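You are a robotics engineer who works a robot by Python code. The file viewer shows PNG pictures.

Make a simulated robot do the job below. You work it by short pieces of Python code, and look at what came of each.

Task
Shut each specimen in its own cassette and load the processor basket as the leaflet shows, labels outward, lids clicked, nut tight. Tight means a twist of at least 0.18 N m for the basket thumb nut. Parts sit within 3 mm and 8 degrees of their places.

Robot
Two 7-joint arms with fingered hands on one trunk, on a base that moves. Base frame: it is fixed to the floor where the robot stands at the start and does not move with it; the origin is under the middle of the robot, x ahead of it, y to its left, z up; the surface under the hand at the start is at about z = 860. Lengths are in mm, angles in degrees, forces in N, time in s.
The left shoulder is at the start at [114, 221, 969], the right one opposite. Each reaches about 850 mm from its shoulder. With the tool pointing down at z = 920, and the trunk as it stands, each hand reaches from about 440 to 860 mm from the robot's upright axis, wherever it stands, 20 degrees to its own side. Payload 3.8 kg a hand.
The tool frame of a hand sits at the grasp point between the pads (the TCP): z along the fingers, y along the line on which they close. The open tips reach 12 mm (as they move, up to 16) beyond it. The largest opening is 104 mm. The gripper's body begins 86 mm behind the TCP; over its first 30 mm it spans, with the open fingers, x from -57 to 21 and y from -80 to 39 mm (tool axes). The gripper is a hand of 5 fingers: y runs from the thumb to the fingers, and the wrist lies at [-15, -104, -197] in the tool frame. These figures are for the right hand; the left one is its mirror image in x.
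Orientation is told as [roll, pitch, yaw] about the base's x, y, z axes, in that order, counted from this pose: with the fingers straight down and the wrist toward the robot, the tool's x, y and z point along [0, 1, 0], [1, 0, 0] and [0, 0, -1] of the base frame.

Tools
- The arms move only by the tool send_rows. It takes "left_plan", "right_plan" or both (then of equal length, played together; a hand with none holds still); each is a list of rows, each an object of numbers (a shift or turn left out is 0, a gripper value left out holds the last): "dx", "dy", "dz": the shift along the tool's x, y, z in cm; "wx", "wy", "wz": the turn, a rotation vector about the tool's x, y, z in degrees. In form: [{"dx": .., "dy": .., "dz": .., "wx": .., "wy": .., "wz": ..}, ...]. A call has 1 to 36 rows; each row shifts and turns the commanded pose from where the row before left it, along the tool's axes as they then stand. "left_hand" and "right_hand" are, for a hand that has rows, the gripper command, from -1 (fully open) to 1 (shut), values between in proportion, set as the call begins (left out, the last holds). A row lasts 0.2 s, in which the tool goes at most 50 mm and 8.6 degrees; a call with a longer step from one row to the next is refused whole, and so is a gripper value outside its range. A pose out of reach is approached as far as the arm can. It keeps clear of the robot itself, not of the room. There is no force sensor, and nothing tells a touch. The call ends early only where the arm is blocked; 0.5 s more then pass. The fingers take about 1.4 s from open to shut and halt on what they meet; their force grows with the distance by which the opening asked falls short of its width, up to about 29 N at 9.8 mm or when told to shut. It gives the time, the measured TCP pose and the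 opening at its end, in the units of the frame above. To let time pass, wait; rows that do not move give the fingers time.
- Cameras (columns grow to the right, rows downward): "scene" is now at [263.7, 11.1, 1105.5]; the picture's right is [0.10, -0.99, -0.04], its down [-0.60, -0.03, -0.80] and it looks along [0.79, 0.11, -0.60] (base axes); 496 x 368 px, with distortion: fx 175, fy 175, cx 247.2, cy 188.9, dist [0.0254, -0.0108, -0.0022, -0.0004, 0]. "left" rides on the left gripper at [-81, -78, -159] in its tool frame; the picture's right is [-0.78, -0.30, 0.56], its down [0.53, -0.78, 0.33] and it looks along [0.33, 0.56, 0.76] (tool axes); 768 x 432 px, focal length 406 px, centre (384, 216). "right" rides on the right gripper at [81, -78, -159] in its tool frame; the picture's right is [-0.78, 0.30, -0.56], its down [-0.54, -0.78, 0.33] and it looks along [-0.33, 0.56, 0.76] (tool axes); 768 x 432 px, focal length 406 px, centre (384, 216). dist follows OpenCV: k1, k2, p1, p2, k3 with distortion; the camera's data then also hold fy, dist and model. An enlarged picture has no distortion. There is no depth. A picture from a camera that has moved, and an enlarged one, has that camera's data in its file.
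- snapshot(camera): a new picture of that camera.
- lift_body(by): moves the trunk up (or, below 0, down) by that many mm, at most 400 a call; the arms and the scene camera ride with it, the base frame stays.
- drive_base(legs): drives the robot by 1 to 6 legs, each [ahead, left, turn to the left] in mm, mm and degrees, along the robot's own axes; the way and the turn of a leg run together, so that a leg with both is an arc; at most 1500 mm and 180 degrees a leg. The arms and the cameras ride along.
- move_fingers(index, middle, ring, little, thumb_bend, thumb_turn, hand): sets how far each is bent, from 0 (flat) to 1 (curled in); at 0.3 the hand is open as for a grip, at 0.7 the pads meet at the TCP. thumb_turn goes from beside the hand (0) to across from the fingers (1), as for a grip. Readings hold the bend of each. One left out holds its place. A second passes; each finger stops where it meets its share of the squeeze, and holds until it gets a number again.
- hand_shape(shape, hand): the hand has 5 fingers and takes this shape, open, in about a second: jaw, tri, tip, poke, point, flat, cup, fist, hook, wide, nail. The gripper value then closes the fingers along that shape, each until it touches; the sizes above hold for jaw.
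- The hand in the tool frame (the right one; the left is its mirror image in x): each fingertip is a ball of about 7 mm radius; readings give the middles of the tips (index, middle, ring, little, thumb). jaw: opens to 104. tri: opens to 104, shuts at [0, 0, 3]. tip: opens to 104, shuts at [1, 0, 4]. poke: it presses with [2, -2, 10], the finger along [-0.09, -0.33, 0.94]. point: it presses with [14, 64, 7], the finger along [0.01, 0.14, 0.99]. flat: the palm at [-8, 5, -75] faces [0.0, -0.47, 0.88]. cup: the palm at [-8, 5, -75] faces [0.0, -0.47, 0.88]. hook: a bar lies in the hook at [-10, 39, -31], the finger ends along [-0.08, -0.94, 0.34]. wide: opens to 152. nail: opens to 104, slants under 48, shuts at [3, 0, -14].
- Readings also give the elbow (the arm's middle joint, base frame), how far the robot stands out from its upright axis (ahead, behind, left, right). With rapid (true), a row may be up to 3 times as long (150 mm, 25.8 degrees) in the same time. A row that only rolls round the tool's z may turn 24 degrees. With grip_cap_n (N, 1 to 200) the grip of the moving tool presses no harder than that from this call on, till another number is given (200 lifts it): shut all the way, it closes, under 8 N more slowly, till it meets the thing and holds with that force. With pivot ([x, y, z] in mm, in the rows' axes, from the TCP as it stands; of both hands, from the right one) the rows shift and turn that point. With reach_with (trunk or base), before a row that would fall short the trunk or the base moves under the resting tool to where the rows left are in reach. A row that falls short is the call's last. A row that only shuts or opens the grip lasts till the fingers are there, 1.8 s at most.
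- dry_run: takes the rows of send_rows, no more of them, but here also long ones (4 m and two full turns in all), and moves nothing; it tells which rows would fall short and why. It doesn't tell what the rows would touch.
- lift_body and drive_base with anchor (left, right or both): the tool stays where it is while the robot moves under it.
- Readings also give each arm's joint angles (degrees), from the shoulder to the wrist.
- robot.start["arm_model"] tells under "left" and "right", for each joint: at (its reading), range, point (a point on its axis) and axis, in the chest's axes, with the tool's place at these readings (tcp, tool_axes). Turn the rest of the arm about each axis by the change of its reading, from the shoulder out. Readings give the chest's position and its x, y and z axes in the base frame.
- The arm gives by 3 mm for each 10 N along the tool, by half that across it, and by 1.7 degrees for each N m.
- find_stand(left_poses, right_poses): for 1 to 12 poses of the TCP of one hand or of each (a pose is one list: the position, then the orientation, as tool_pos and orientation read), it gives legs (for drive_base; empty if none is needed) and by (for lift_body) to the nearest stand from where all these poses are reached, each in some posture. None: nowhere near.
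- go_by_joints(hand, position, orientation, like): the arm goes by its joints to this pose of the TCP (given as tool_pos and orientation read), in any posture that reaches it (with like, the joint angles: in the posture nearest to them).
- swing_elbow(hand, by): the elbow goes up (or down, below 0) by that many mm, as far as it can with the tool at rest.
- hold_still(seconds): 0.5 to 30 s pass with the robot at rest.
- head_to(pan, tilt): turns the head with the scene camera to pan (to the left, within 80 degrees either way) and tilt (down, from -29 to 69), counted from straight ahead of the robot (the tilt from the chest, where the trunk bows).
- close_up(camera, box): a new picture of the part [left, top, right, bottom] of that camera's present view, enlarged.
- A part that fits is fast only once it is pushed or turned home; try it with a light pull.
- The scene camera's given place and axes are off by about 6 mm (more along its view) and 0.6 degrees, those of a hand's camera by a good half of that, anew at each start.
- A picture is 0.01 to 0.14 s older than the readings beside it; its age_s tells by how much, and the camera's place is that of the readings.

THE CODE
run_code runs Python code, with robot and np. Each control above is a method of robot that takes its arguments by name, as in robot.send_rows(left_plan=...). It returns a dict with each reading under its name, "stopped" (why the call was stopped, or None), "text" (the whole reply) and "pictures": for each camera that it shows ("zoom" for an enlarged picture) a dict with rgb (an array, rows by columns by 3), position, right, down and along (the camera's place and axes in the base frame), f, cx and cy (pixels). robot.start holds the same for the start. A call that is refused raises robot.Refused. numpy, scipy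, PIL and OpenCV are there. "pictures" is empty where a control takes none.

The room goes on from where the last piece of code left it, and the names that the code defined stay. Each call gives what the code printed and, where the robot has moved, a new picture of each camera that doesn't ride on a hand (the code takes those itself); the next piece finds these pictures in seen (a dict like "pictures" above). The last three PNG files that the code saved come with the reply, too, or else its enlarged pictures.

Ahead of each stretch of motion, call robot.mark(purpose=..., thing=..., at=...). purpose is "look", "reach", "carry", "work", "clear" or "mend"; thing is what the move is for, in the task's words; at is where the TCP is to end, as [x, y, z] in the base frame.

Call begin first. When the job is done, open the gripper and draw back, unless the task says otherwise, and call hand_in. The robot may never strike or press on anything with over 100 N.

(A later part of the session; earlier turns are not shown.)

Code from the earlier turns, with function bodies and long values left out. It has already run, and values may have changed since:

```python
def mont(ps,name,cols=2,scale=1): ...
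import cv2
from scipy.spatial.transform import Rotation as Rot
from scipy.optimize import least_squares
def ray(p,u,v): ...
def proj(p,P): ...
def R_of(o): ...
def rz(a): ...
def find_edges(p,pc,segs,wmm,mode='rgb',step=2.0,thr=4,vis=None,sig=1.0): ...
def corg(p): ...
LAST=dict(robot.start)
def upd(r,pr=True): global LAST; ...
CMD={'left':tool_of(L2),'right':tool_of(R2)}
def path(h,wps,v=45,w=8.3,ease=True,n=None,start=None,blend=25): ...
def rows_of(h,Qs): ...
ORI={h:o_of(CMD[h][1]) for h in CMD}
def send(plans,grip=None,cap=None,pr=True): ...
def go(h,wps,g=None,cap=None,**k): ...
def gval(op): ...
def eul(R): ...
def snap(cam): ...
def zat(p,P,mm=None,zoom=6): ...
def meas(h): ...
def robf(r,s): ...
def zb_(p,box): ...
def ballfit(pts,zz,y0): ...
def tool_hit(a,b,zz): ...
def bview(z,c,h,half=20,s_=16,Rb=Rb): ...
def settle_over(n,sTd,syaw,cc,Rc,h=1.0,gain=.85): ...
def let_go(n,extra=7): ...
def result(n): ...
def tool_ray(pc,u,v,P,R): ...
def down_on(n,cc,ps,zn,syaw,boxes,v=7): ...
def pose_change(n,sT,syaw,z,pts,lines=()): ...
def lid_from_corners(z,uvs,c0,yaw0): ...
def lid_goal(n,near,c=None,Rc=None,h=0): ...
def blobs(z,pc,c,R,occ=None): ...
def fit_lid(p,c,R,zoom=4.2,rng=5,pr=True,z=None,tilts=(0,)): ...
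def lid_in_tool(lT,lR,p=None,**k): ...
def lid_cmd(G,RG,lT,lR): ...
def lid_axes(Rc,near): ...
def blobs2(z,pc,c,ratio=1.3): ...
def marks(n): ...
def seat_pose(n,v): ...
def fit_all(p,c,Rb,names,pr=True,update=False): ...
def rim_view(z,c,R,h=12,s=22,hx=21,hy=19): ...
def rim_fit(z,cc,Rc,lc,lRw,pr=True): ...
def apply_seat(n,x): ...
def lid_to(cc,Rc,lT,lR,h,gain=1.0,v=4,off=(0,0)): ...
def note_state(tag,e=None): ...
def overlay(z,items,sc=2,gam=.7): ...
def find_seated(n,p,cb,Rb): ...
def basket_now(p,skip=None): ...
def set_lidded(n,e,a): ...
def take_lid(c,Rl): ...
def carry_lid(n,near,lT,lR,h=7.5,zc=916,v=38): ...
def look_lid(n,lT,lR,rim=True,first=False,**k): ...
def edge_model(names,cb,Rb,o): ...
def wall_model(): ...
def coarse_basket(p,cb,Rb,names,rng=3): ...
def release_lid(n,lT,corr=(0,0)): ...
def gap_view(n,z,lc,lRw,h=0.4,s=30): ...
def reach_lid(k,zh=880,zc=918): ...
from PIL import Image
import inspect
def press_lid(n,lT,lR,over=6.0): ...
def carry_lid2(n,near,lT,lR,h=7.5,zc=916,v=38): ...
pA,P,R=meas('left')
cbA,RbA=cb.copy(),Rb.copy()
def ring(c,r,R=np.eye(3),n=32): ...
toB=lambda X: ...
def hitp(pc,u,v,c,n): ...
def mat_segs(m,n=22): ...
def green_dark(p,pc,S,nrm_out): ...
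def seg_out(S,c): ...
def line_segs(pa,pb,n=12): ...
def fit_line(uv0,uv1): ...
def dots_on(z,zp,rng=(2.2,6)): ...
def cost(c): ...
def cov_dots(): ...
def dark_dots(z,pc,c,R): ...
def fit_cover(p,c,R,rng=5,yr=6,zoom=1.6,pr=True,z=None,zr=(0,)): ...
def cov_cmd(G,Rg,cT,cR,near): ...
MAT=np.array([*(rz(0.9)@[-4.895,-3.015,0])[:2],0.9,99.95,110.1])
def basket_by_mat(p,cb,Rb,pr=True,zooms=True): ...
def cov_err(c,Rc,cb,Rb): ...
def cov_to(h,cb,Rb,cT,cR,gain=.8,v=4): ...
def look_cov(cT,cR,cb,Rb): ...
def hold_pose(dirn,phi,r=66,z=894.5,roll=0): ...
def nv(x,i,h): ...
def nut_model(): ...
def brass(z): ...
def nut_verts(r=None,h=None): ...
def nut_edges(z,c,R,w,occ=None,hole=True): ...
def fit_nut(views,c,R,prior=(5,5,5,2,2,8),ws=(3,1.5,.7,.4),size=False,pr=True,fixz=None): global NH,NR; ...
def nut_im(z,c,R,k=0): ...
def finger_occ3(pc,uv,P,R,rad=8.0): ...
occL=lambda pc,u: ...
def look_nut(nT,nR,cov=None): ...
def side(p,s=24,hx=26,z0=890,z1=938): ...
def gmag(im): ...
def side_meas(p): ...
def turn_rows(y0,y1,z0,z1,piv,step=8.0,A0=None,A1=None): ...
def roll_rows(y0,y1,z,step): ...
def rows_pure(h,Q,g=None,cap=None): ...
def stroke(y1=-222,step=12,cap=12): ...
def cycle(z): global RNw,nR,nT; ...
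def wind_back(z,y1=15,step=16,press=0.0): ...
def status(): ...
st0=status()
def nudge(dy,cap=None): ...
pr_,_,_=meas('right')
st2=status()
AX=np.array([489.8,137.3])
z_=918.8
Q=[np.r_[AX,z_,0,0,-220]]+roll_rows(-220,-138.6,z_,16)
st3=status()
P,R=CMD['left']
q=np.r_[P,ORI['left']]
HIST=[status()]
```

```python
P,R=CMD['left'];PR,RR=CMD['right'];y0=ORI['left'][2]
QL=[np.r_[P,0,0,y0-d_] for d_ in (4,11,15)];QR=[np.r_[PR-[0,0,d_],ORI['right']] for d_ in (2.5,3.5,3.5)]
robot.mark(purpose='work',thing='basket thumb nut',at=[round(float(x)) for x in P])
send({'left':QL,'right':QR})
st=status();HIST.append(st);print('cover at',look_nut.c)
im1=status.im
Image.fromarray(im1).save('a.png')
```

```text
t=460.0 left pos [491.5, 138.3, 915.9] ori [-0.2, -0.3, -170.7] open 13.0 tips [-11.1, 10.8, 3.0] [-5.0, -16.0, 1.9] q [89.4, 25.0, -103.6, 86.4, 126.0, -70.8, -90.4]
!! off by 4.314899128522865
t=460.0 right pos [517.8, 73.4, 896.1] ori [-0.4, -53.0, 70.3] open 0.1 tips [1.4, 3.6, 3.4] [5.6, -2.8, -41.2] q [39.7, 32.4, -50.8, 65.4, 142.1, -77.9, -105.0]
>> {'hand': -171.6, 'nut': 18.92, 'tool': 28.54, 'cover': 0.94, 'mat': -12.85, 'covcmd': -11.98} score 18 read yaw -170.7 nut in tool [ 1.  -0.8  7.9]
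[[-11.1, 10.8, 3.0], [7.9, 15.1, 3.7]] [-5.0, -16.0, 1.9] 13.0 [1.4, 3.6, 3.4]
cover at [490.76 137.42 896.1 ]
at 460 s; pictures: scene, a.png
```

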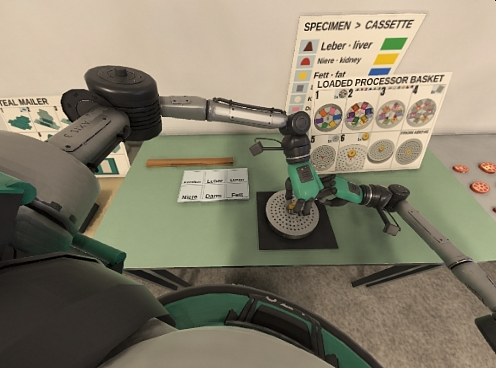

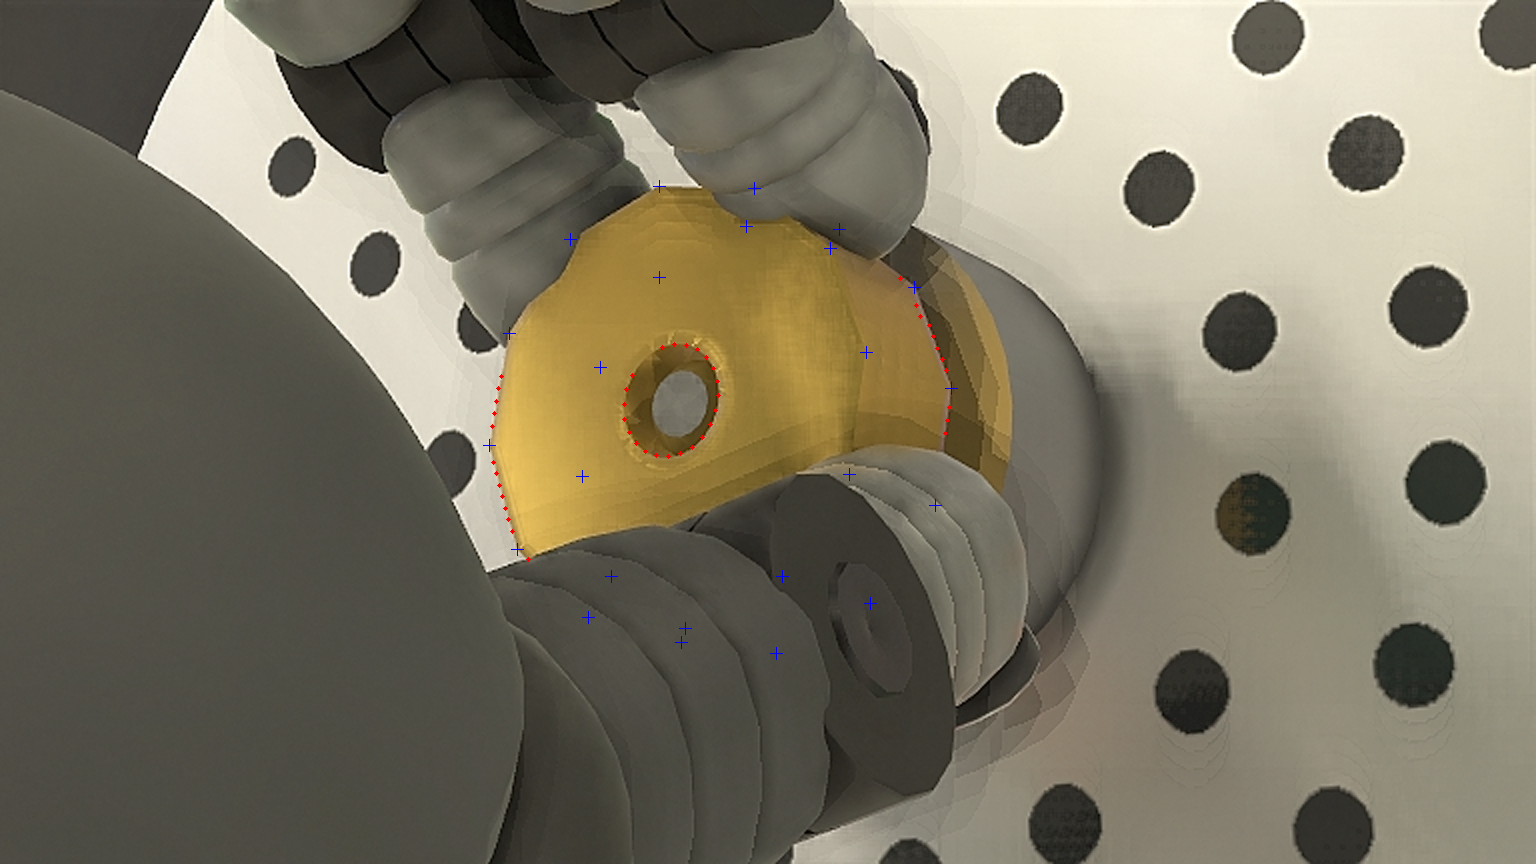

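```python
P,R=CMD['left'];q=np.r_[P,ORI['left']]
pb=status.p;cB,RB=look_nut.c.copy(),look_nut.Rc.copy();ob=np.array(LAST['left_orientation']);qb=np.array(LAST['left_joint angles'])
prb,_,_=meas('right')
robot.mark(purpose='clear',thing='basket thumb nut',at=[round(float(x)) for x in P])
rows_pure('left',[q],gval(39),cap=200)
st4=status()
print('cover in cmd frame before',np.round(cB,2),np.round(eul(RB),2),'after',np.round(look_nut.c,2),np.round(eul(look_nut.Rc),2))
print('read ori',ob,LAST['left_orientation'],'dq',np.array(LAST['left_joint angles'])-qb)
# did the cover itself move? compare the far background in both left pictures
def bg_shift(p0,p1,box):
    g0=cv2.cvtColor(np.asarray(p0['rgb']),cv2.COLOR_RGB2GRAY);g1=cv2.cvtColor(np.asarray(p1['rgb']),cv2.COLOR_RGB2GRAY);m=np.zeros_like(g0);m[box[1]:box[3],box[0]:box[2]]=255
    k=cv2.goodFeaturesToTrack(g0,150,.02,6,mask=m);k1,s_,e_=cv2.calcOpticalFlowPyrLK(g0,g1,k,None,winSize=(21,21));k,k1=k[s_[:,0]>0,0],k1[s_[:,0]>0,0]
    pc=corg(p0);a=np.array([ray(pc,*u)[1] for u in k]);b=np.array([ray(pc,*u)[1] for u in k1]);a/=np.linalg.norm(a,axis=1,keepdims=True);b/=np.linalg.norm(b,axis=1,keepdims=True)
    so=least_squares(lambda x:robf((Rot.from_rotvec(np.radians(x)).apply(a)-b).ravel()*400,.3),np.zeros(3));return so.x,len(k),np.std(so.fun)
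print('far background turn',bg_shift(pb,status.p,(0,0,330,120)))
mont([pb,status.p],'h.png',1,1.4)
```

```text
t=461.7 left pos [491.2, 137.4, 915.7] ori [-0.2, -0.2, -171.0] open 39.9 tips [-9.4, 27.1, 4.7] [-0.9, -28.2, 3.3] q [89.4, 24.6, -103.6, 86.2, 126.0, -70.8, -90.5]
>> {'hand': -171.6, 'nut': 19.75, 'tool': 29.68, 'cover': 0.94, 'mat': -12.54, 'covcmd': -11.66} score 69 read yaw -171.0 nut in tool [-0.8 -1.8  7.8]
[[-9.4, 27.1, 4.7], [8.7, 25.9, 5.1]] [-0.9, -28.2, 3.3] 39.9 [1.4, 3.6, 3.4]
cover in cmd frame before [490.76 137.42 896.1 ] [ -0.01  -0.42 -11.98] after [491.53 139.37 896.16] [  0.01  -0.29 -11.66]
read ori [  -0.2   -0.3 -170.7] [-0.2, -0.2, -171.0] dq [ 0.  -0.4  0.  -0.2  0.   0.  -0.1]
far background turn (array([0.05, 0.07, 0.22]), 150, np.float64(0.1702207170908401))
at 462 s; pictures: scene, h.png
```

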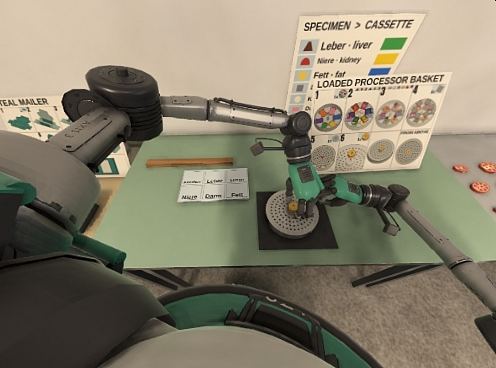

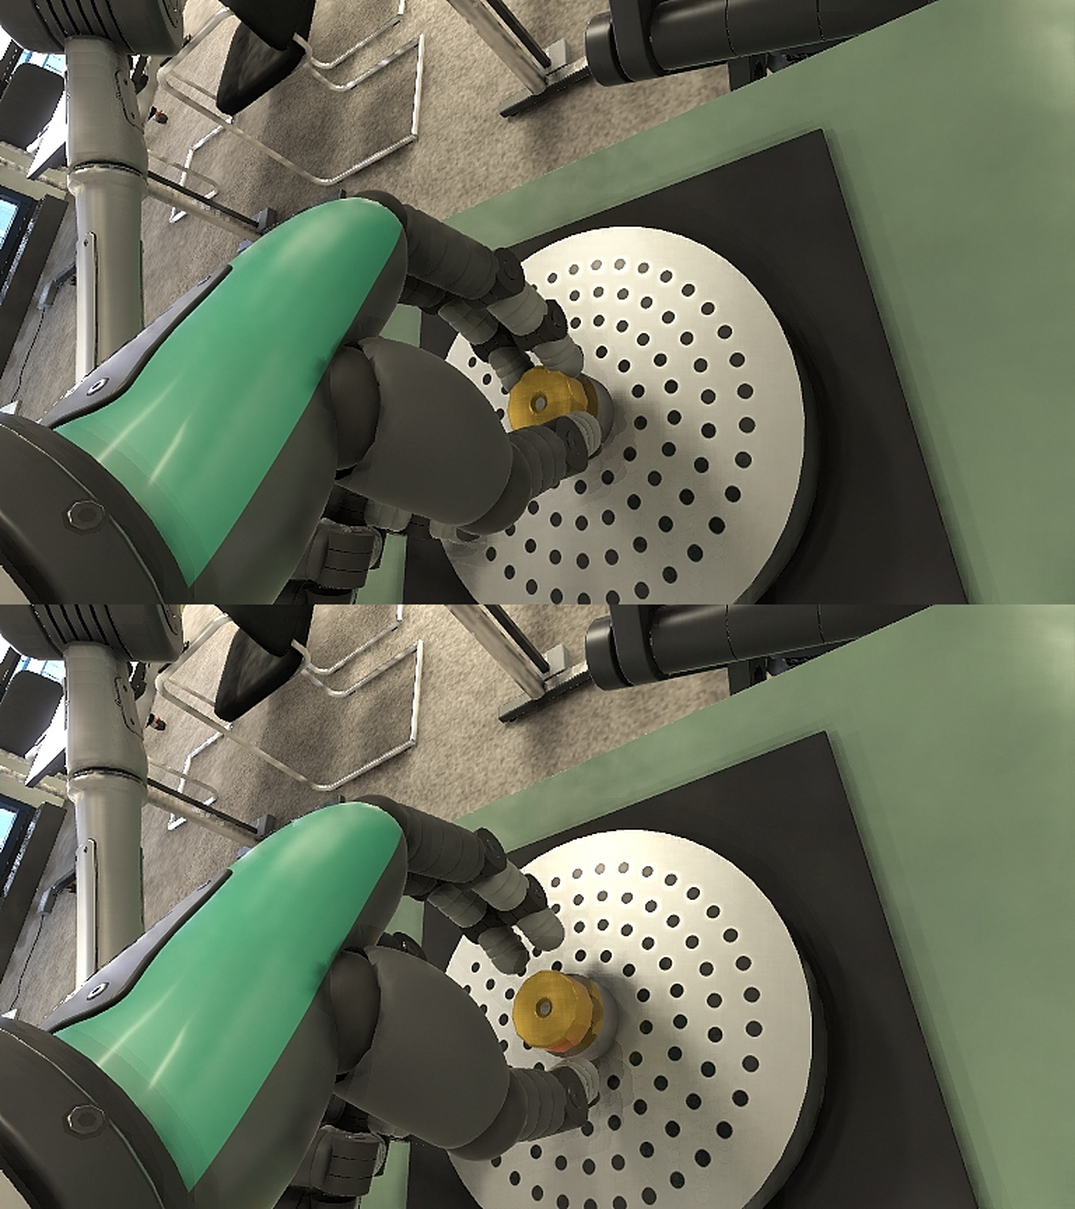

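```python
p=status.p;pc=corg(p);c,Rc=look_nut.c,look_nut.Rc
def line_on(p,uv0,uv1,zc,w=3):
    pc=corg(p);A=hitp(pc,*uv0,zc,Rc[:,2]);B=hitp(pc,*uv1,zc,Rc[:,2]);S=line_segs(A,B);E=find_edges(p,pc,S,w,'rgb',step=2,thr=6)
    X=np.array([hitp(pc,u,v,zc,Rc[:,2]) for u,v in E[:,2:4]])[:,:2];m=X.mean(0);t=np.linalg.svd(X-m)[2][0];n=np.array([-t[1],t[0]]);n*=np.sign(n@(m-c[:2]))
    print(len(X),'normal',round(np.degrees(np.arctan2(n[1],n[0])),2),'dist from cover centre',round(n@(m-c[:2]),2),'sd',round(((X-m)@n).std(),2))
zm=c-Rc[:,2]*30.7
line_on(p,(385,164),(585,93),zm);line_on(p,(594,96),(696,420),zm);line_on(p,(330,149),(655,6),zm-[0,0,3])
print('at the start (basket frame + -10.38): front',-179.15-10.38+360,'left',90.93-10.38)
cA=cbA+RbA@[0,0,25.4];Rsave,csave=Rc,c;Rc,c=RbA,cA
line_on(pA,(434,92),(755,98.5),cA-RbA[:,2]*30.7);line_on(pA,(200,64),(700,38),cA-RbA[:,2]*33.7);Rc,c=Rsave,csave
cb,Rb=basket_by_mat(p,c-[2,4,25.4],rz(-10.7));print('cover vs mat',eul(Rb.T@Rc),Rb.T@(c-cb))
Image.fromarray(overlay(p,[(mat_segs(MAT)[:,0]@Rb.T+cb,(255,0,0))],2)).save('g.png')
```

```text
60 normal 170.06 dist from cover centre 106.78 sd 0.04
72 normal 80.1 dist from cover centre 102.63 sd 0.03
99 normal 170.07 dist from cover centre 146.74 sd 0.93
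at the start (basket frame + -10.38): front 170.47 left 80.55000000000001
84 normal 170.47 dist from cover centre 104.86 sd 0.07
289 normal 170.39 dist from cover centre 144.46 sd 0.49
basket by mat [488.68 135.36 870.74] [ -0.04  -0.43 -10.81] sd [0.11 0.03 0.11 0.05 0.04 0.02] sides [94, 118, 34, 0] med 0.051
cover vs mat [ 0.05  0.14 -0.86] [ 2.24  4.46 25.41]
at 462 s; pictures: g.png
```

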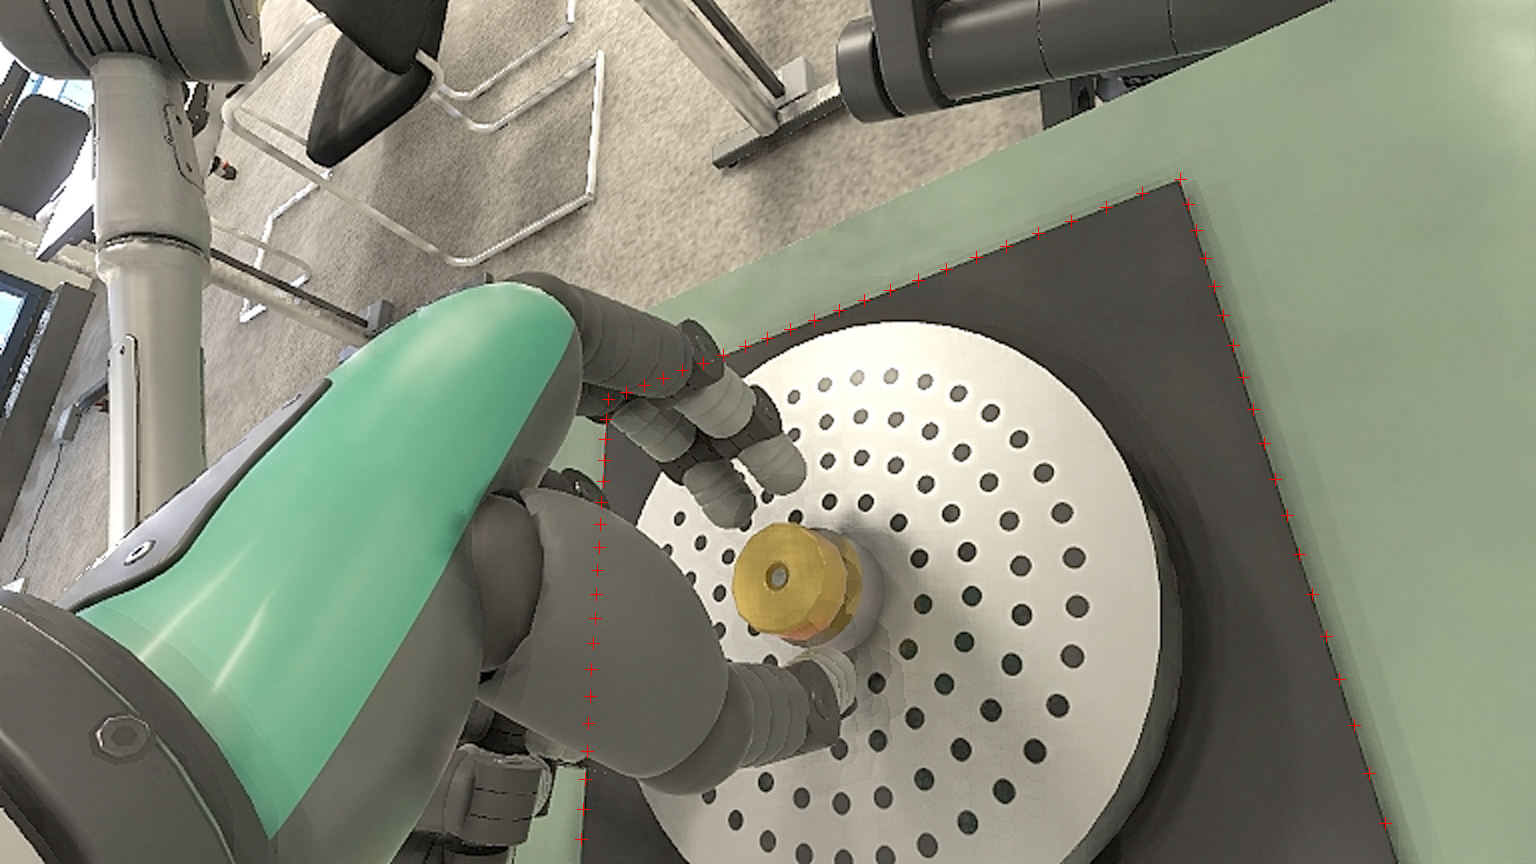

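```python
src=inspect.getsource(status).replace("c-[1,1.5,25.4],rz(eul(Rc)[2])","c-[2.8,4,25.4],rz(eul(Rc)[2]+.86)");exec(src)
AX=np.array([490.8,138.5]);z_=919.9
def at(y,piv,z=z_): return np.r_[AX-(R_of([0,0,y])@[piv[0],piv[1],0])[:2],z,0,0,y]
P,R=CMD['left'];q1=at(-141.9,(-2.5,-.3))
robot.mark(purpose='reach',thing='basket thumb nut',at=[round(float(x)) for x in q1[:3]])
go('left',[(q1[:3],q1[3:])],w=8.4)
st5=status()
robot.mark(purpose='work',thing='basket thumb nut',at=[round(float(x)) for x in q1[:3]])
rows_pure('left',[q1],1,cap=200)
HIST=[status()]
def twist(y,px):
    q=at(y,(px,-.3));go('left',[(q[:3],q[3:])],w=6,v=2);st=status();HIST.append(st);return st
twist(-152,-1.2)
twist(-162,0.3)
Image.fromarray(status.im).save('a.png')
```

```text
t=463.1 left pos [492.0, 137.7, 917.0] ori [-0.1, 0.0, -141.5] open 39.9 tips [-9.4, 27.1, 4.7] [-0.9, -28.2, 3.3] q [93.4, 33.9, -108.6, 99.2, 121.5, -49.3, -63.5]
>> {'hand': -141.9, 'nut': 19.62, 'tool': 0.13, 'cover': -0.83, 'mat': -10.57, 'covcmd': -11.4} score 60 read yaw -141.5 nut in tool [-1.7  0.2  9. ]
[[-9.4, 27.1, 4.7], [8.7, 25.9, 5.1]] [-0.9, -28.2, 3.3] 39.9 [1.3, 3.7, 4.5]
t=464.4 left pos [492.1, 137.6, 916.9] ori [-0.1, 0.0, -141.6] open 19.8 tips [-8.3, 15.8, 3.2] [-0.3, -18.1, 2.8] q [93.3, 33.8, -108.5, 99.1, 121.5, -49.4, -63.7]
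>> {'hand': -141.9, 'nut': 19.19, 'tool': 29.84, 'cover': -0.83, 'mat': -10.42, 'covcmd': -11.25} score 28 read yaw -141.6 nut in tool [-1.8 -0.1  8.9]
[[-8.3, 15.8, 3.2], [9.8, 15.3, 4.0]] [-0.3, -18.1, 2.8] 19.8 [1.3, 3.7, 4.5]
!! off by 4.077685564346379
t=465.3 left pos [493.7, 136.8, 916.8] ori [0.3, -0.1, -151.5] open 16.3 tips [-8.3, 15.8, 3.2] [-3.3, -16.0, 3.1] q [91.2, 31.5, -105.8, 95.0, 123.4, -56.8, -73.5]
>> {'hand': -152.0, 'nut': 19.32, 'tool': 9.7, 'cover': -0.84, 'mat': -10.78, 'covcmd': -11.62} score 27 read yaw -151.5 nut in tool [-1.8  1.3  8.8]
[[-8.3, 15.8, 3.2], [11.2, 12.8, 3.0]] [-3.3, -16.0, 3.1] 16.3 [1.3, 3.7, 4.5]
!! off by 4.787826379367729
t=466.2 left pos [493.6, 136.9, 916.8] ori [0.0, -0.1, -161.1] open 15.6 tips [-7.9, 16.5, 4.1] [-3.9, -15.5, 1.9] q [91.3, 28.3, -105.6, 90.8, 126.2, -63.4, -82.7]
>> {'hand': -162.0, 'nut': 14.13, 'tool': 14.1, 'cover': -0.91, 'mat': -11.12, 'covcmd': -12.03} score 23 read yaw -161.1 nut in tool [-1.5  1.5  8.8]
[[-7.9, 16.5, 4.1], [12.0, 12.1, 3.1]] [-3.9, -15.5, 1.9] 15.6 [1.3, 3.7, 4.5]
at 466 s; pictures: scene, a.png
```

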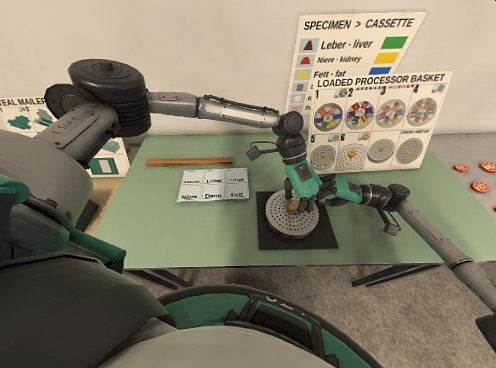

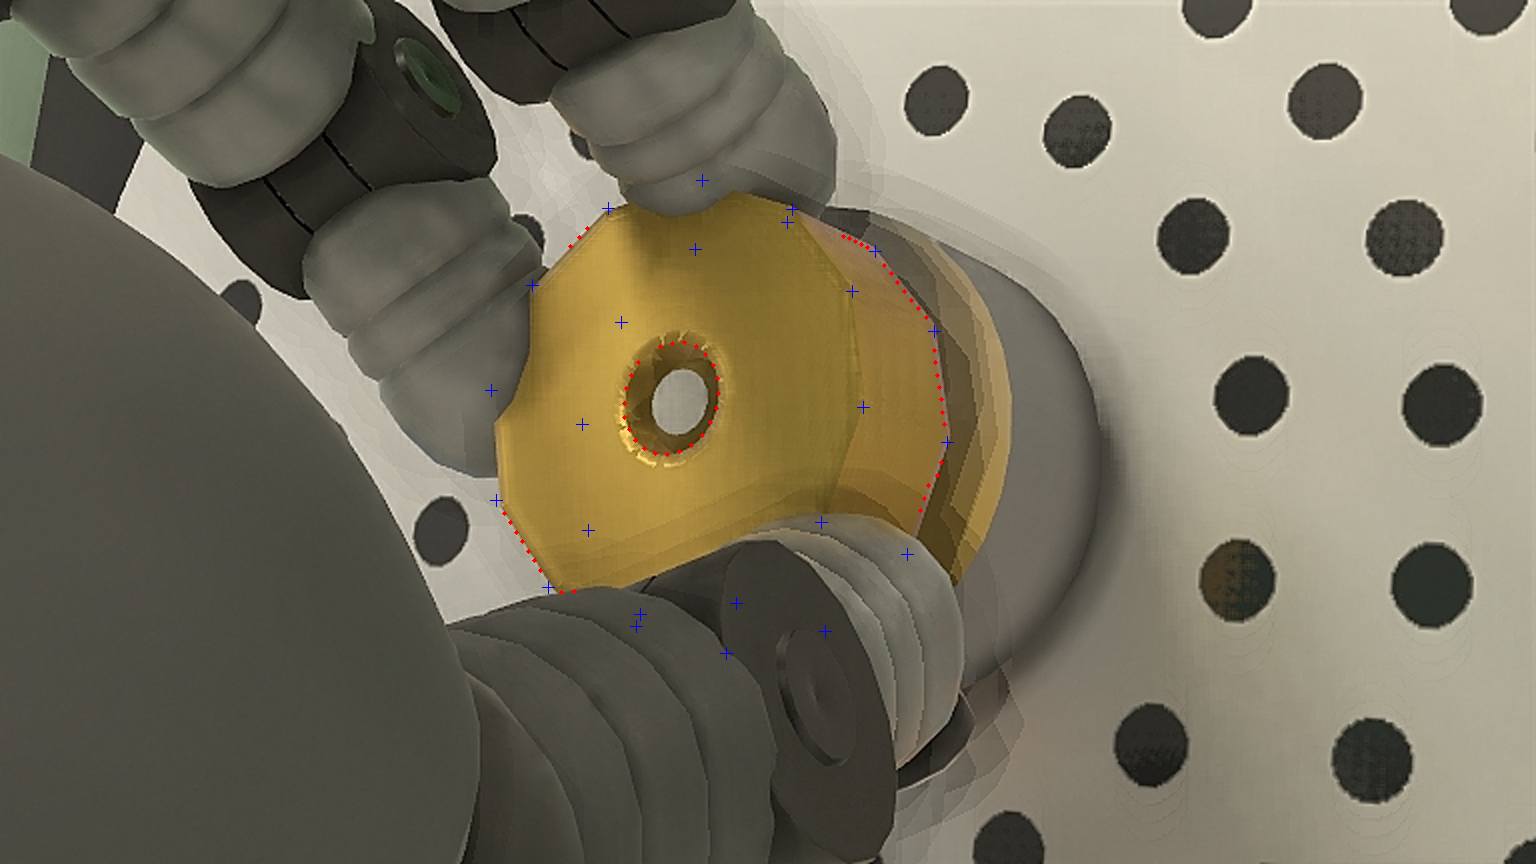

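```python
twist(-172,0.8)
im1=status.im;pb=status.p;stb=HIST[-1];ob=np.array(LAST['left_orientation']);cB=look_nut.c.copy()
P,R=CMD['left'];q=np.r_[P,ORI['left']]
robot.mark(purpose='clear',thing='basket thumb nut',at=[round(float(x)) for x in P])
rows_pure('left',[q],gval(46),cap=200)
st6=status()
print('springback by mat',st6['mat']-stb['mat'],'by cover',st6['covcmd']-stb['covcmd'],'read',ob,LAST['left_orientation'],'shift',look_nut.c-cB)
print('far background turn',bg_shift(pb,status.p,(0,0,330,120)))
pr_,_,_=meas('right');side_meas(pr_)
mont([im1,status.im],'h.png',1,.7);Image.fromarray(side_meas.im).save('g.png')
```

```text
!! off by 4.727086932903585
t=467.0 left pos [493.4, 136.8, 917.2] ori [0.3, 0.3, -170.9] open 15.6 tips [-7.9, 16.5, 4.1] [-3.9, -15.5, 1.9] q [90.3, 25.1, -104.2, 86.8, 126.3, -70.3, -90.7]
>> {'hand': -172.0, 'nut': 9.07, 'tool': 18.82, 'cover': -0.96, 'mat': -11.29, 'covcmd': -12.25} score 21 read yaw -170.9 nut in tool [-1.6  1.3  9.1]
[[-7.9, 16.5, 4.1], [12.1, 12.8, 4.1]] [-3.9, -15.5, 1.9] 15.6 [2.2, 4.5, 3.9]
t=468.7 left pos [491.2, 139.6, 918.4] ori [0.2, 0.2, -171.7] open 46.5 tips [-7.4, 30.4, 3.3] [0.5, -30.9, 3.5] q [90.5, 25.1, -104.3, 87.1, 126.3, -70.8, -90.8]
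>> {'hand': -172.0, 'nut': 9.05, 'tool': 19.43, 'cover': -0.97, 'mat': -10.65, 'covcmd': -11.62} score 64 read yaw -171.7 nut in tool [ 1.4  0.1 10. ]
[[-7.4, 30.4, 3.3], [8.7, 30.1, 4.1]] [0.5, -30.9, 3.5] 46.5 [2.1, 3.3, 3.8]
springback by mat 0.63348034464404 by cover 0.622172930980744 read [   0.3    0.3 -170.9] [0.2, 0.2, -171.7] shift [ 1.71 -2.9  -0.87]
far background turn (array([-0.18, -0.03,  0.68]), 145, np.float64(0.18004044974716535))
side (shift 1.3,-1.2 score 0.59): nut top 12.92 collar bottom -1.62 off axis -0.15
at 469 s; pictures: scene, h.png, g.png
```

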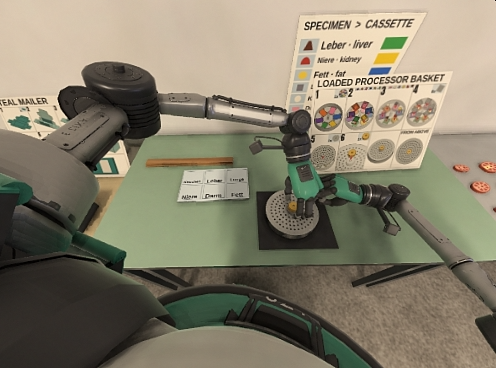

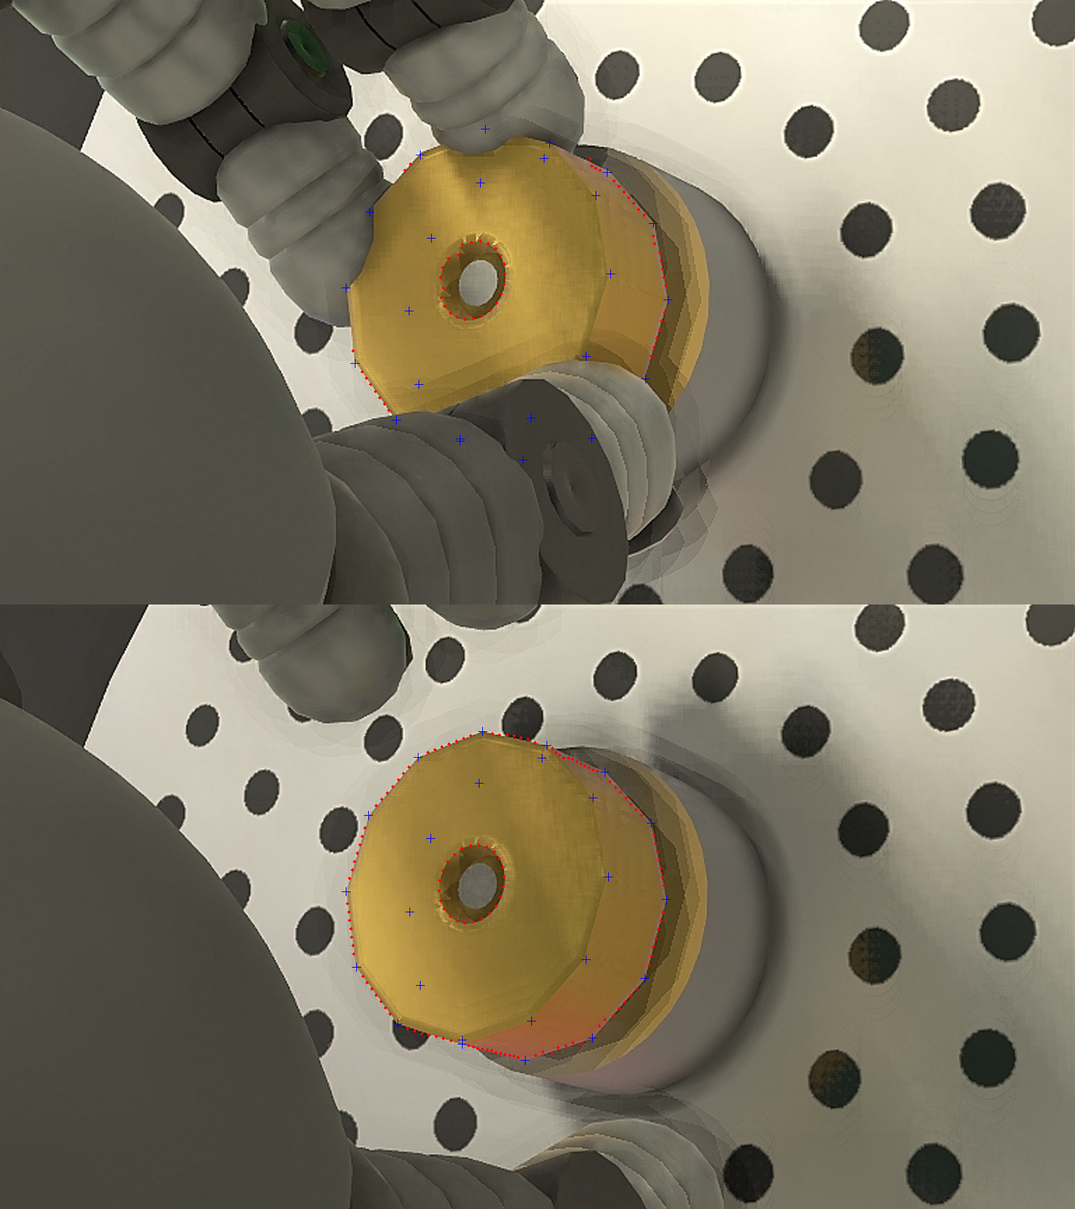

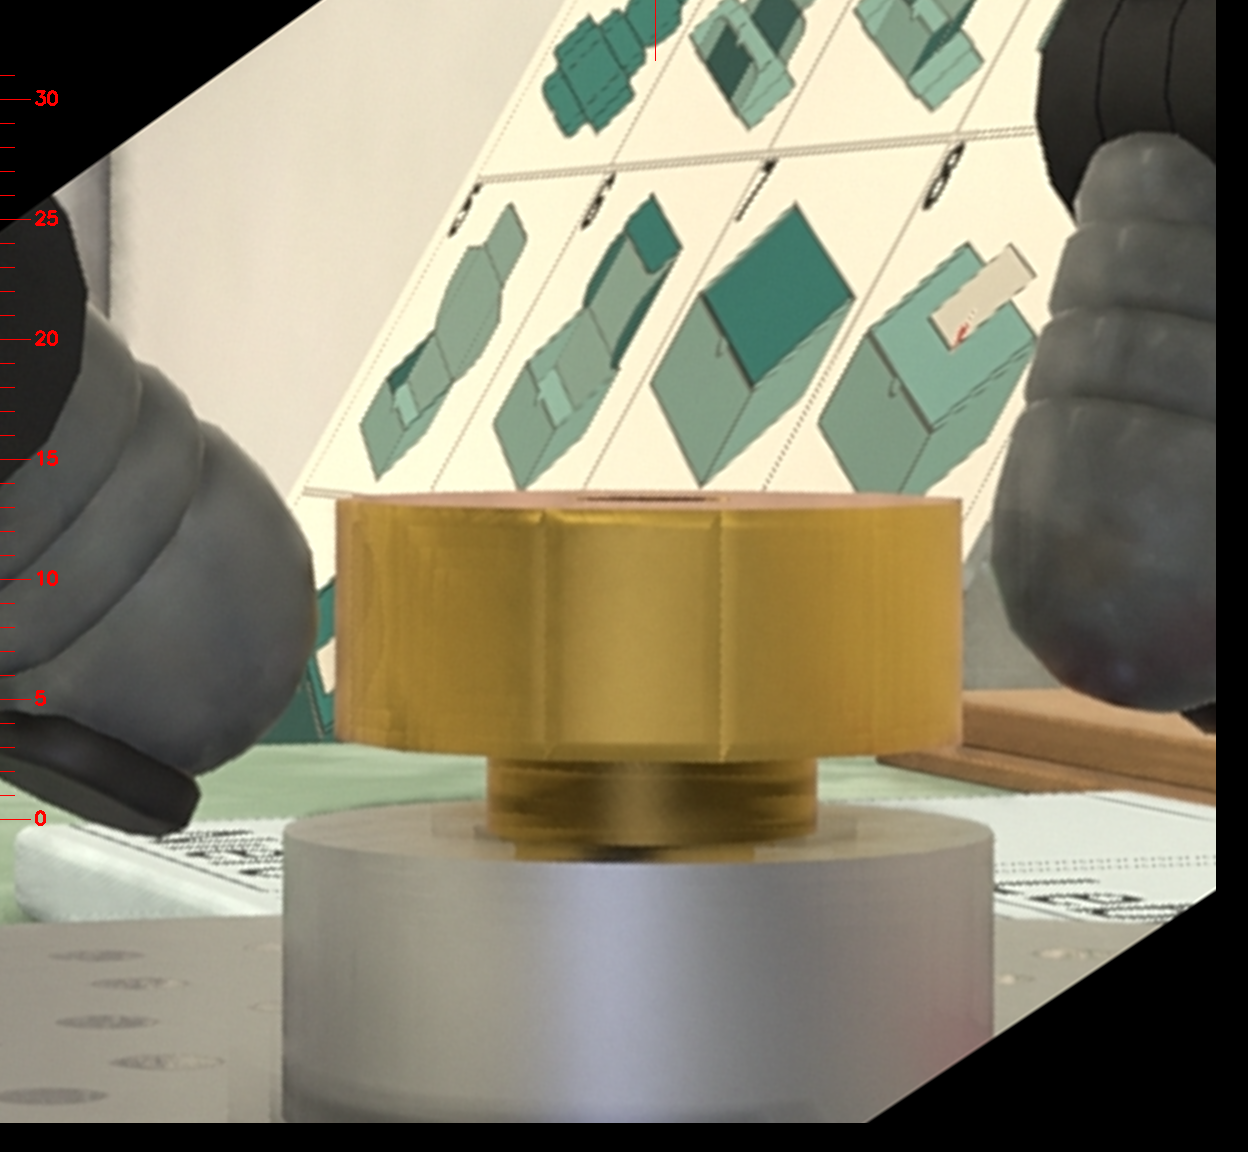

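```python
def wall_strip(p,cen):
    pc=corg(p);th=np.radians(np.linspace(175,285,1500));h=np.linspace(24,-6,240);T,H=np.meshgrid(th,h)
    X=np.stack([cen[0]+77.7*np.cos(T),cen[1]+77.7*np.sin(T),cen[2]+H],-1);uv=proj(pc,X).astype(np.float32)
    g=cv2.remap(np.asarray(p['rgb']).astype(np.uint8),uv[...,0],uv[...,1],cv2.INTER_CUBIC).astype(np.float32)
    return np.clip((g-cv2.GaussianBlur(g,(0,0),40))*5+128,0,255).astype(np.uint8)
ims=[wall_strip(p_,np.array([492.5,141.0,867.5])) for p_ in (look_nut.pr,prb,pr_)]
mont(ims,'a.png',1,1)
mont([prb,pr_],'h.png',1,1.5)
```

```text
at 469 s; pictures: a.png, h.png
```

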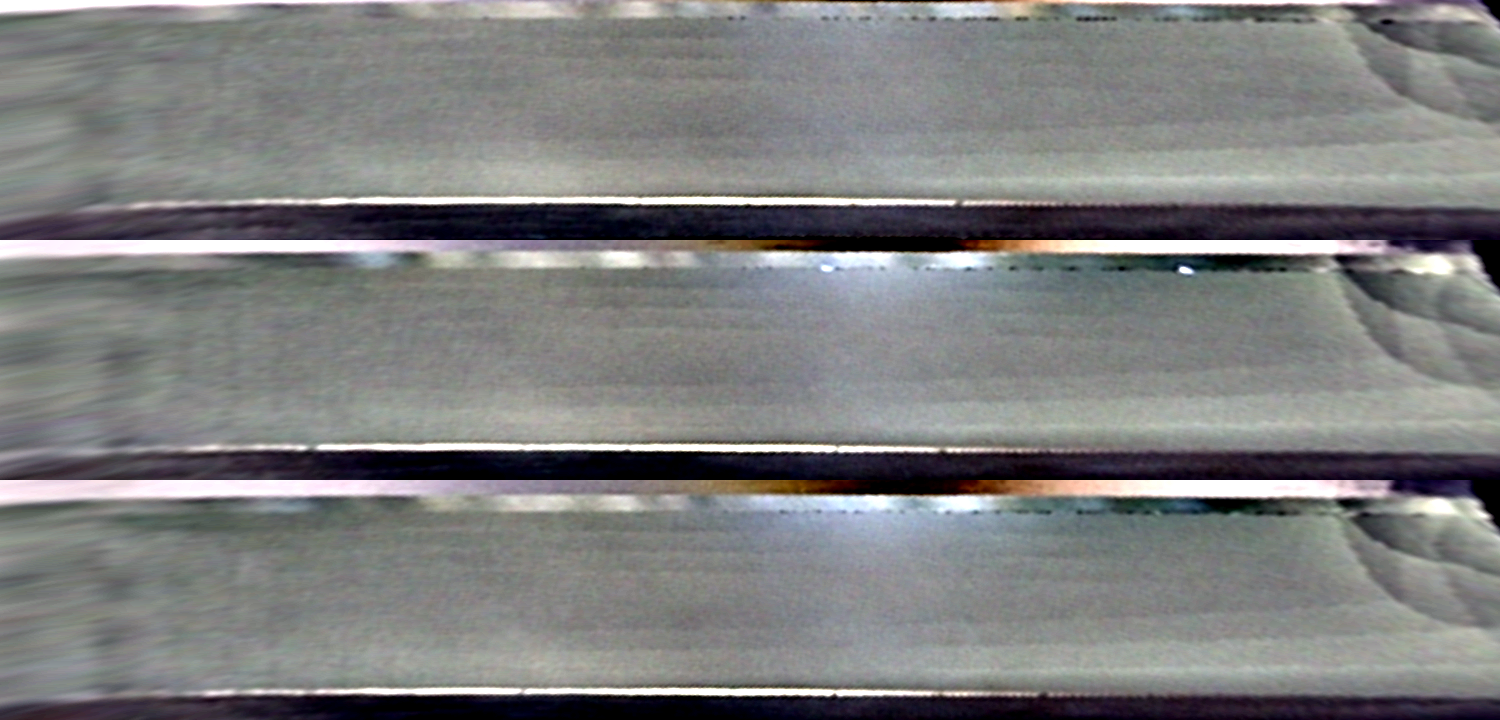

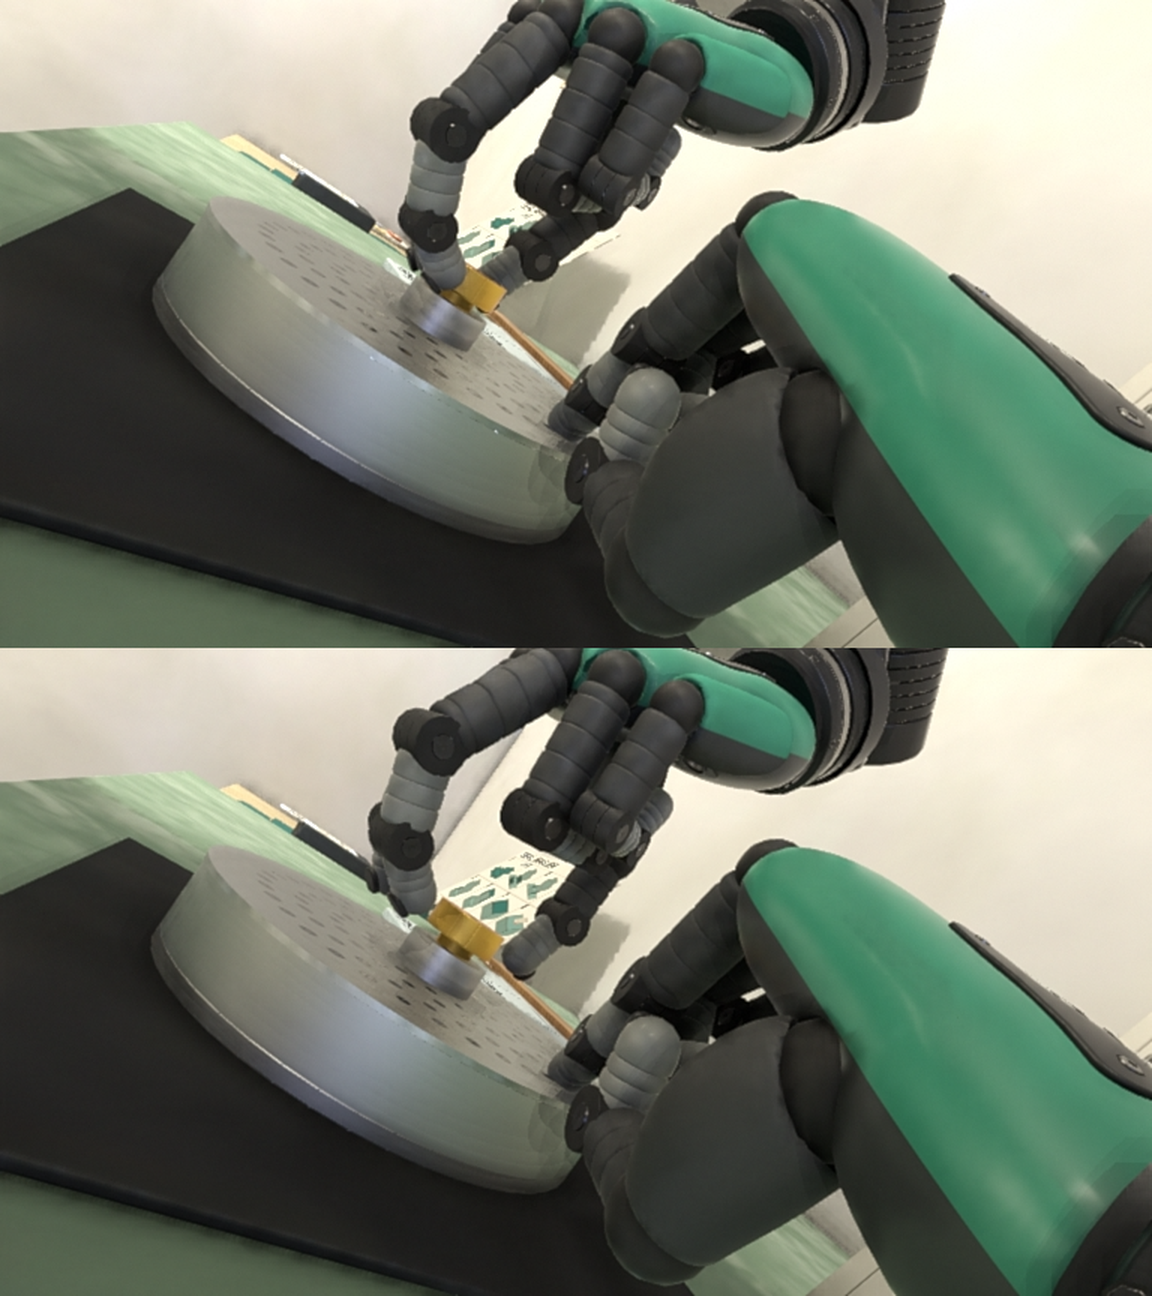

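```python
P,R=CMD['left'];PR,RR=CMD['right'];oL=ORI['left'].copy();oR=ORI['right'].copy()
eL=np.array([500,290,1030.]);eR=np.array([460,-70,1000.])
QL=[np.r_[P+[0,0,14],oL]];QR=[np.r_[PR+[0,0,14],oR]]
QL+=path('left',[(P+[0,6,60],oL),(eL,-150)],v=36,blend=20,start=(QL[0][:3],oL))
QR+=path('right',[(PR+[-8,-24,36],oR),(eR,[0,-35,58])],v=36,blend=14,start=(QR[0][:3],oR),n=len(QL)-1)
n=max(len(QL),len(QR));QL+=[QL[-1]]*(n-len(QL));QR+=[QR[-1]]*(n-len(QR))
t=robot.dry_run(left_plan=rows_of('left',QL),right_plan=rows_of('right',QR))['text'].split('\n')[0];print(n,t);assert 'every row is in reach' in t
robot.mark(purpose='clear',thing='processor basket',at=[500,290,1030])
send({'left':QL,'right':QR},{'left':-1,'right':-1},cap=200)
s=snap('scene');z1=zat(s,np.array([492,140,895.]),zoom=5.5)
pR,_,_=meas('right');z2=zat(pR,np.array([492,140,895.]),zoom=2.6)
mont([z1,z2],'g.png',2,1.5)
Image.fromarray(np.asarray(zb_(s,[90,60,460,280])['rgb']).astype(np.uint8)).resize((1240,920),Image.LANCZOS).save('a.png')
```

```text
8 every row is in reach
t=470.8 left pos [498.7, 287.7, 1028.0] ori [0.2, 0.0, -149.8] open 97.5 tips [-9.2, 58.6, 3.4] [0.1, -59.4, 1.5] q [104.1, 65.0, -102.2, 122.2, 126.9, -70.1, -70.8]
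t=470.8 right pos [457.1, -70.3, 1001.0] ori [-0.4, -35.0, 57.9] open 0.1 tips [3.1, 0.2, 3.1] [5.6, -2.8, -41.2] q [43.4, 61.1, -43.7, 86.9, 139.6, -71.6, -85.6]
at 475 s; pictures: scene, a.png
```

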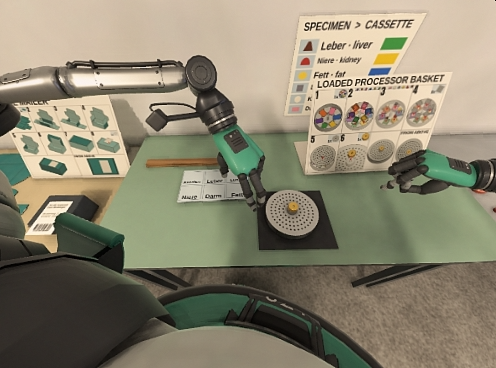

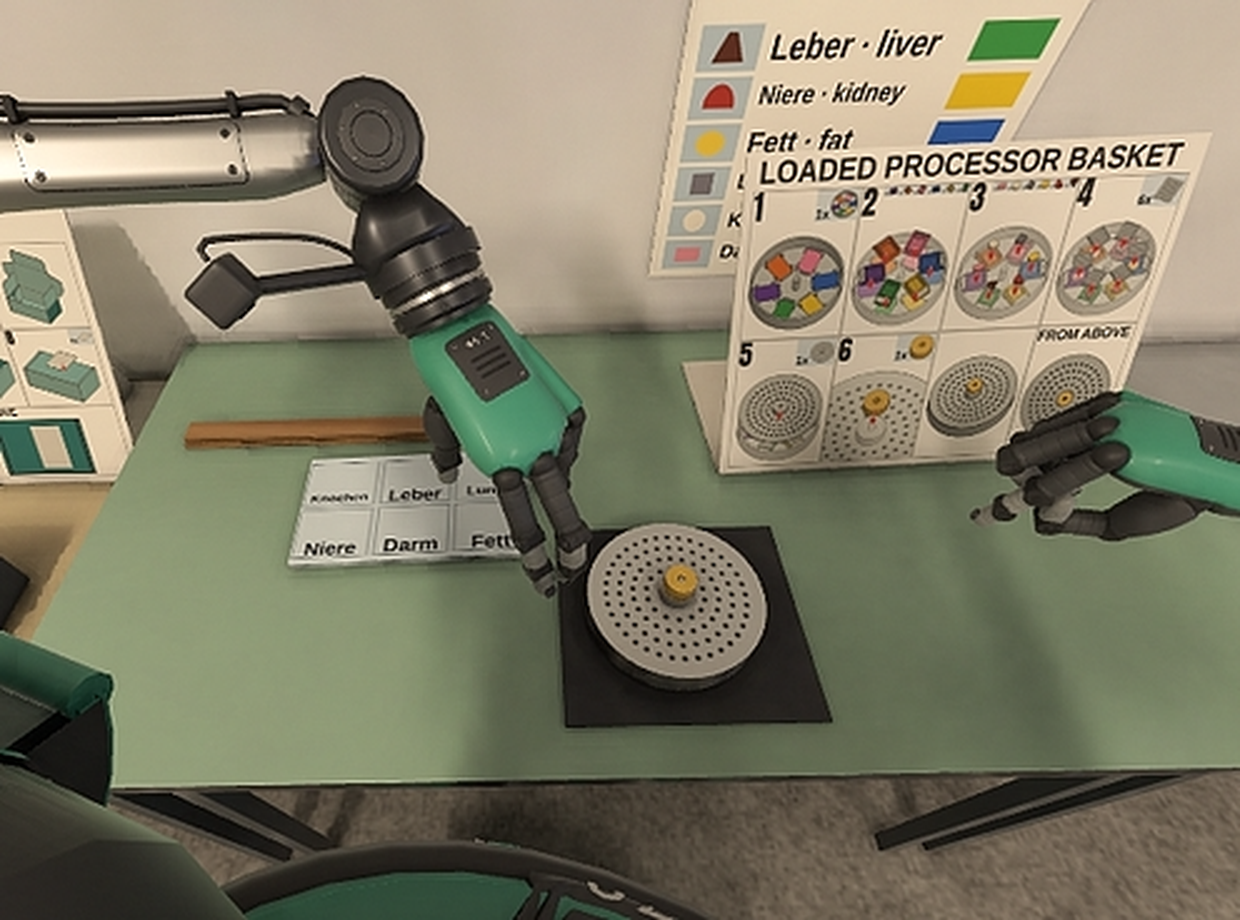

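```python
robot.mark(purpose='clear',thing='processor basket',at=[460,-70,1000])
r=robot.hand_shape(shape='jaw',hand='right');upd(r,False);print(LAST['right_opening'],LAST['left_opening'])
s=snap('scene');z1=zat(s,np.array([492,140,895.]),zoom=5.5)
pR,_,_=meas('right');z2=zat(pR,np.array([492,140,895.]),zoom=2.6)
mont([z1,z2],'final.png',2,1.3)
pL,_,_=meas('left')
try:
    c,Rc=fit_cover(pL,np.array([492,139.5,895.]),rz(-11.4),rng=5,yr=3,zr=(-3,0,3),zoom=2.5)
except Exception as ex: print(ex)
```

```text
96.7 97.5
cover dots 44 of 44 rms px 0.11 at [491.31 141.36 896.38] [  0.05  -0.18 -11.41]
at 481 s; pictures: scene, final.png
```

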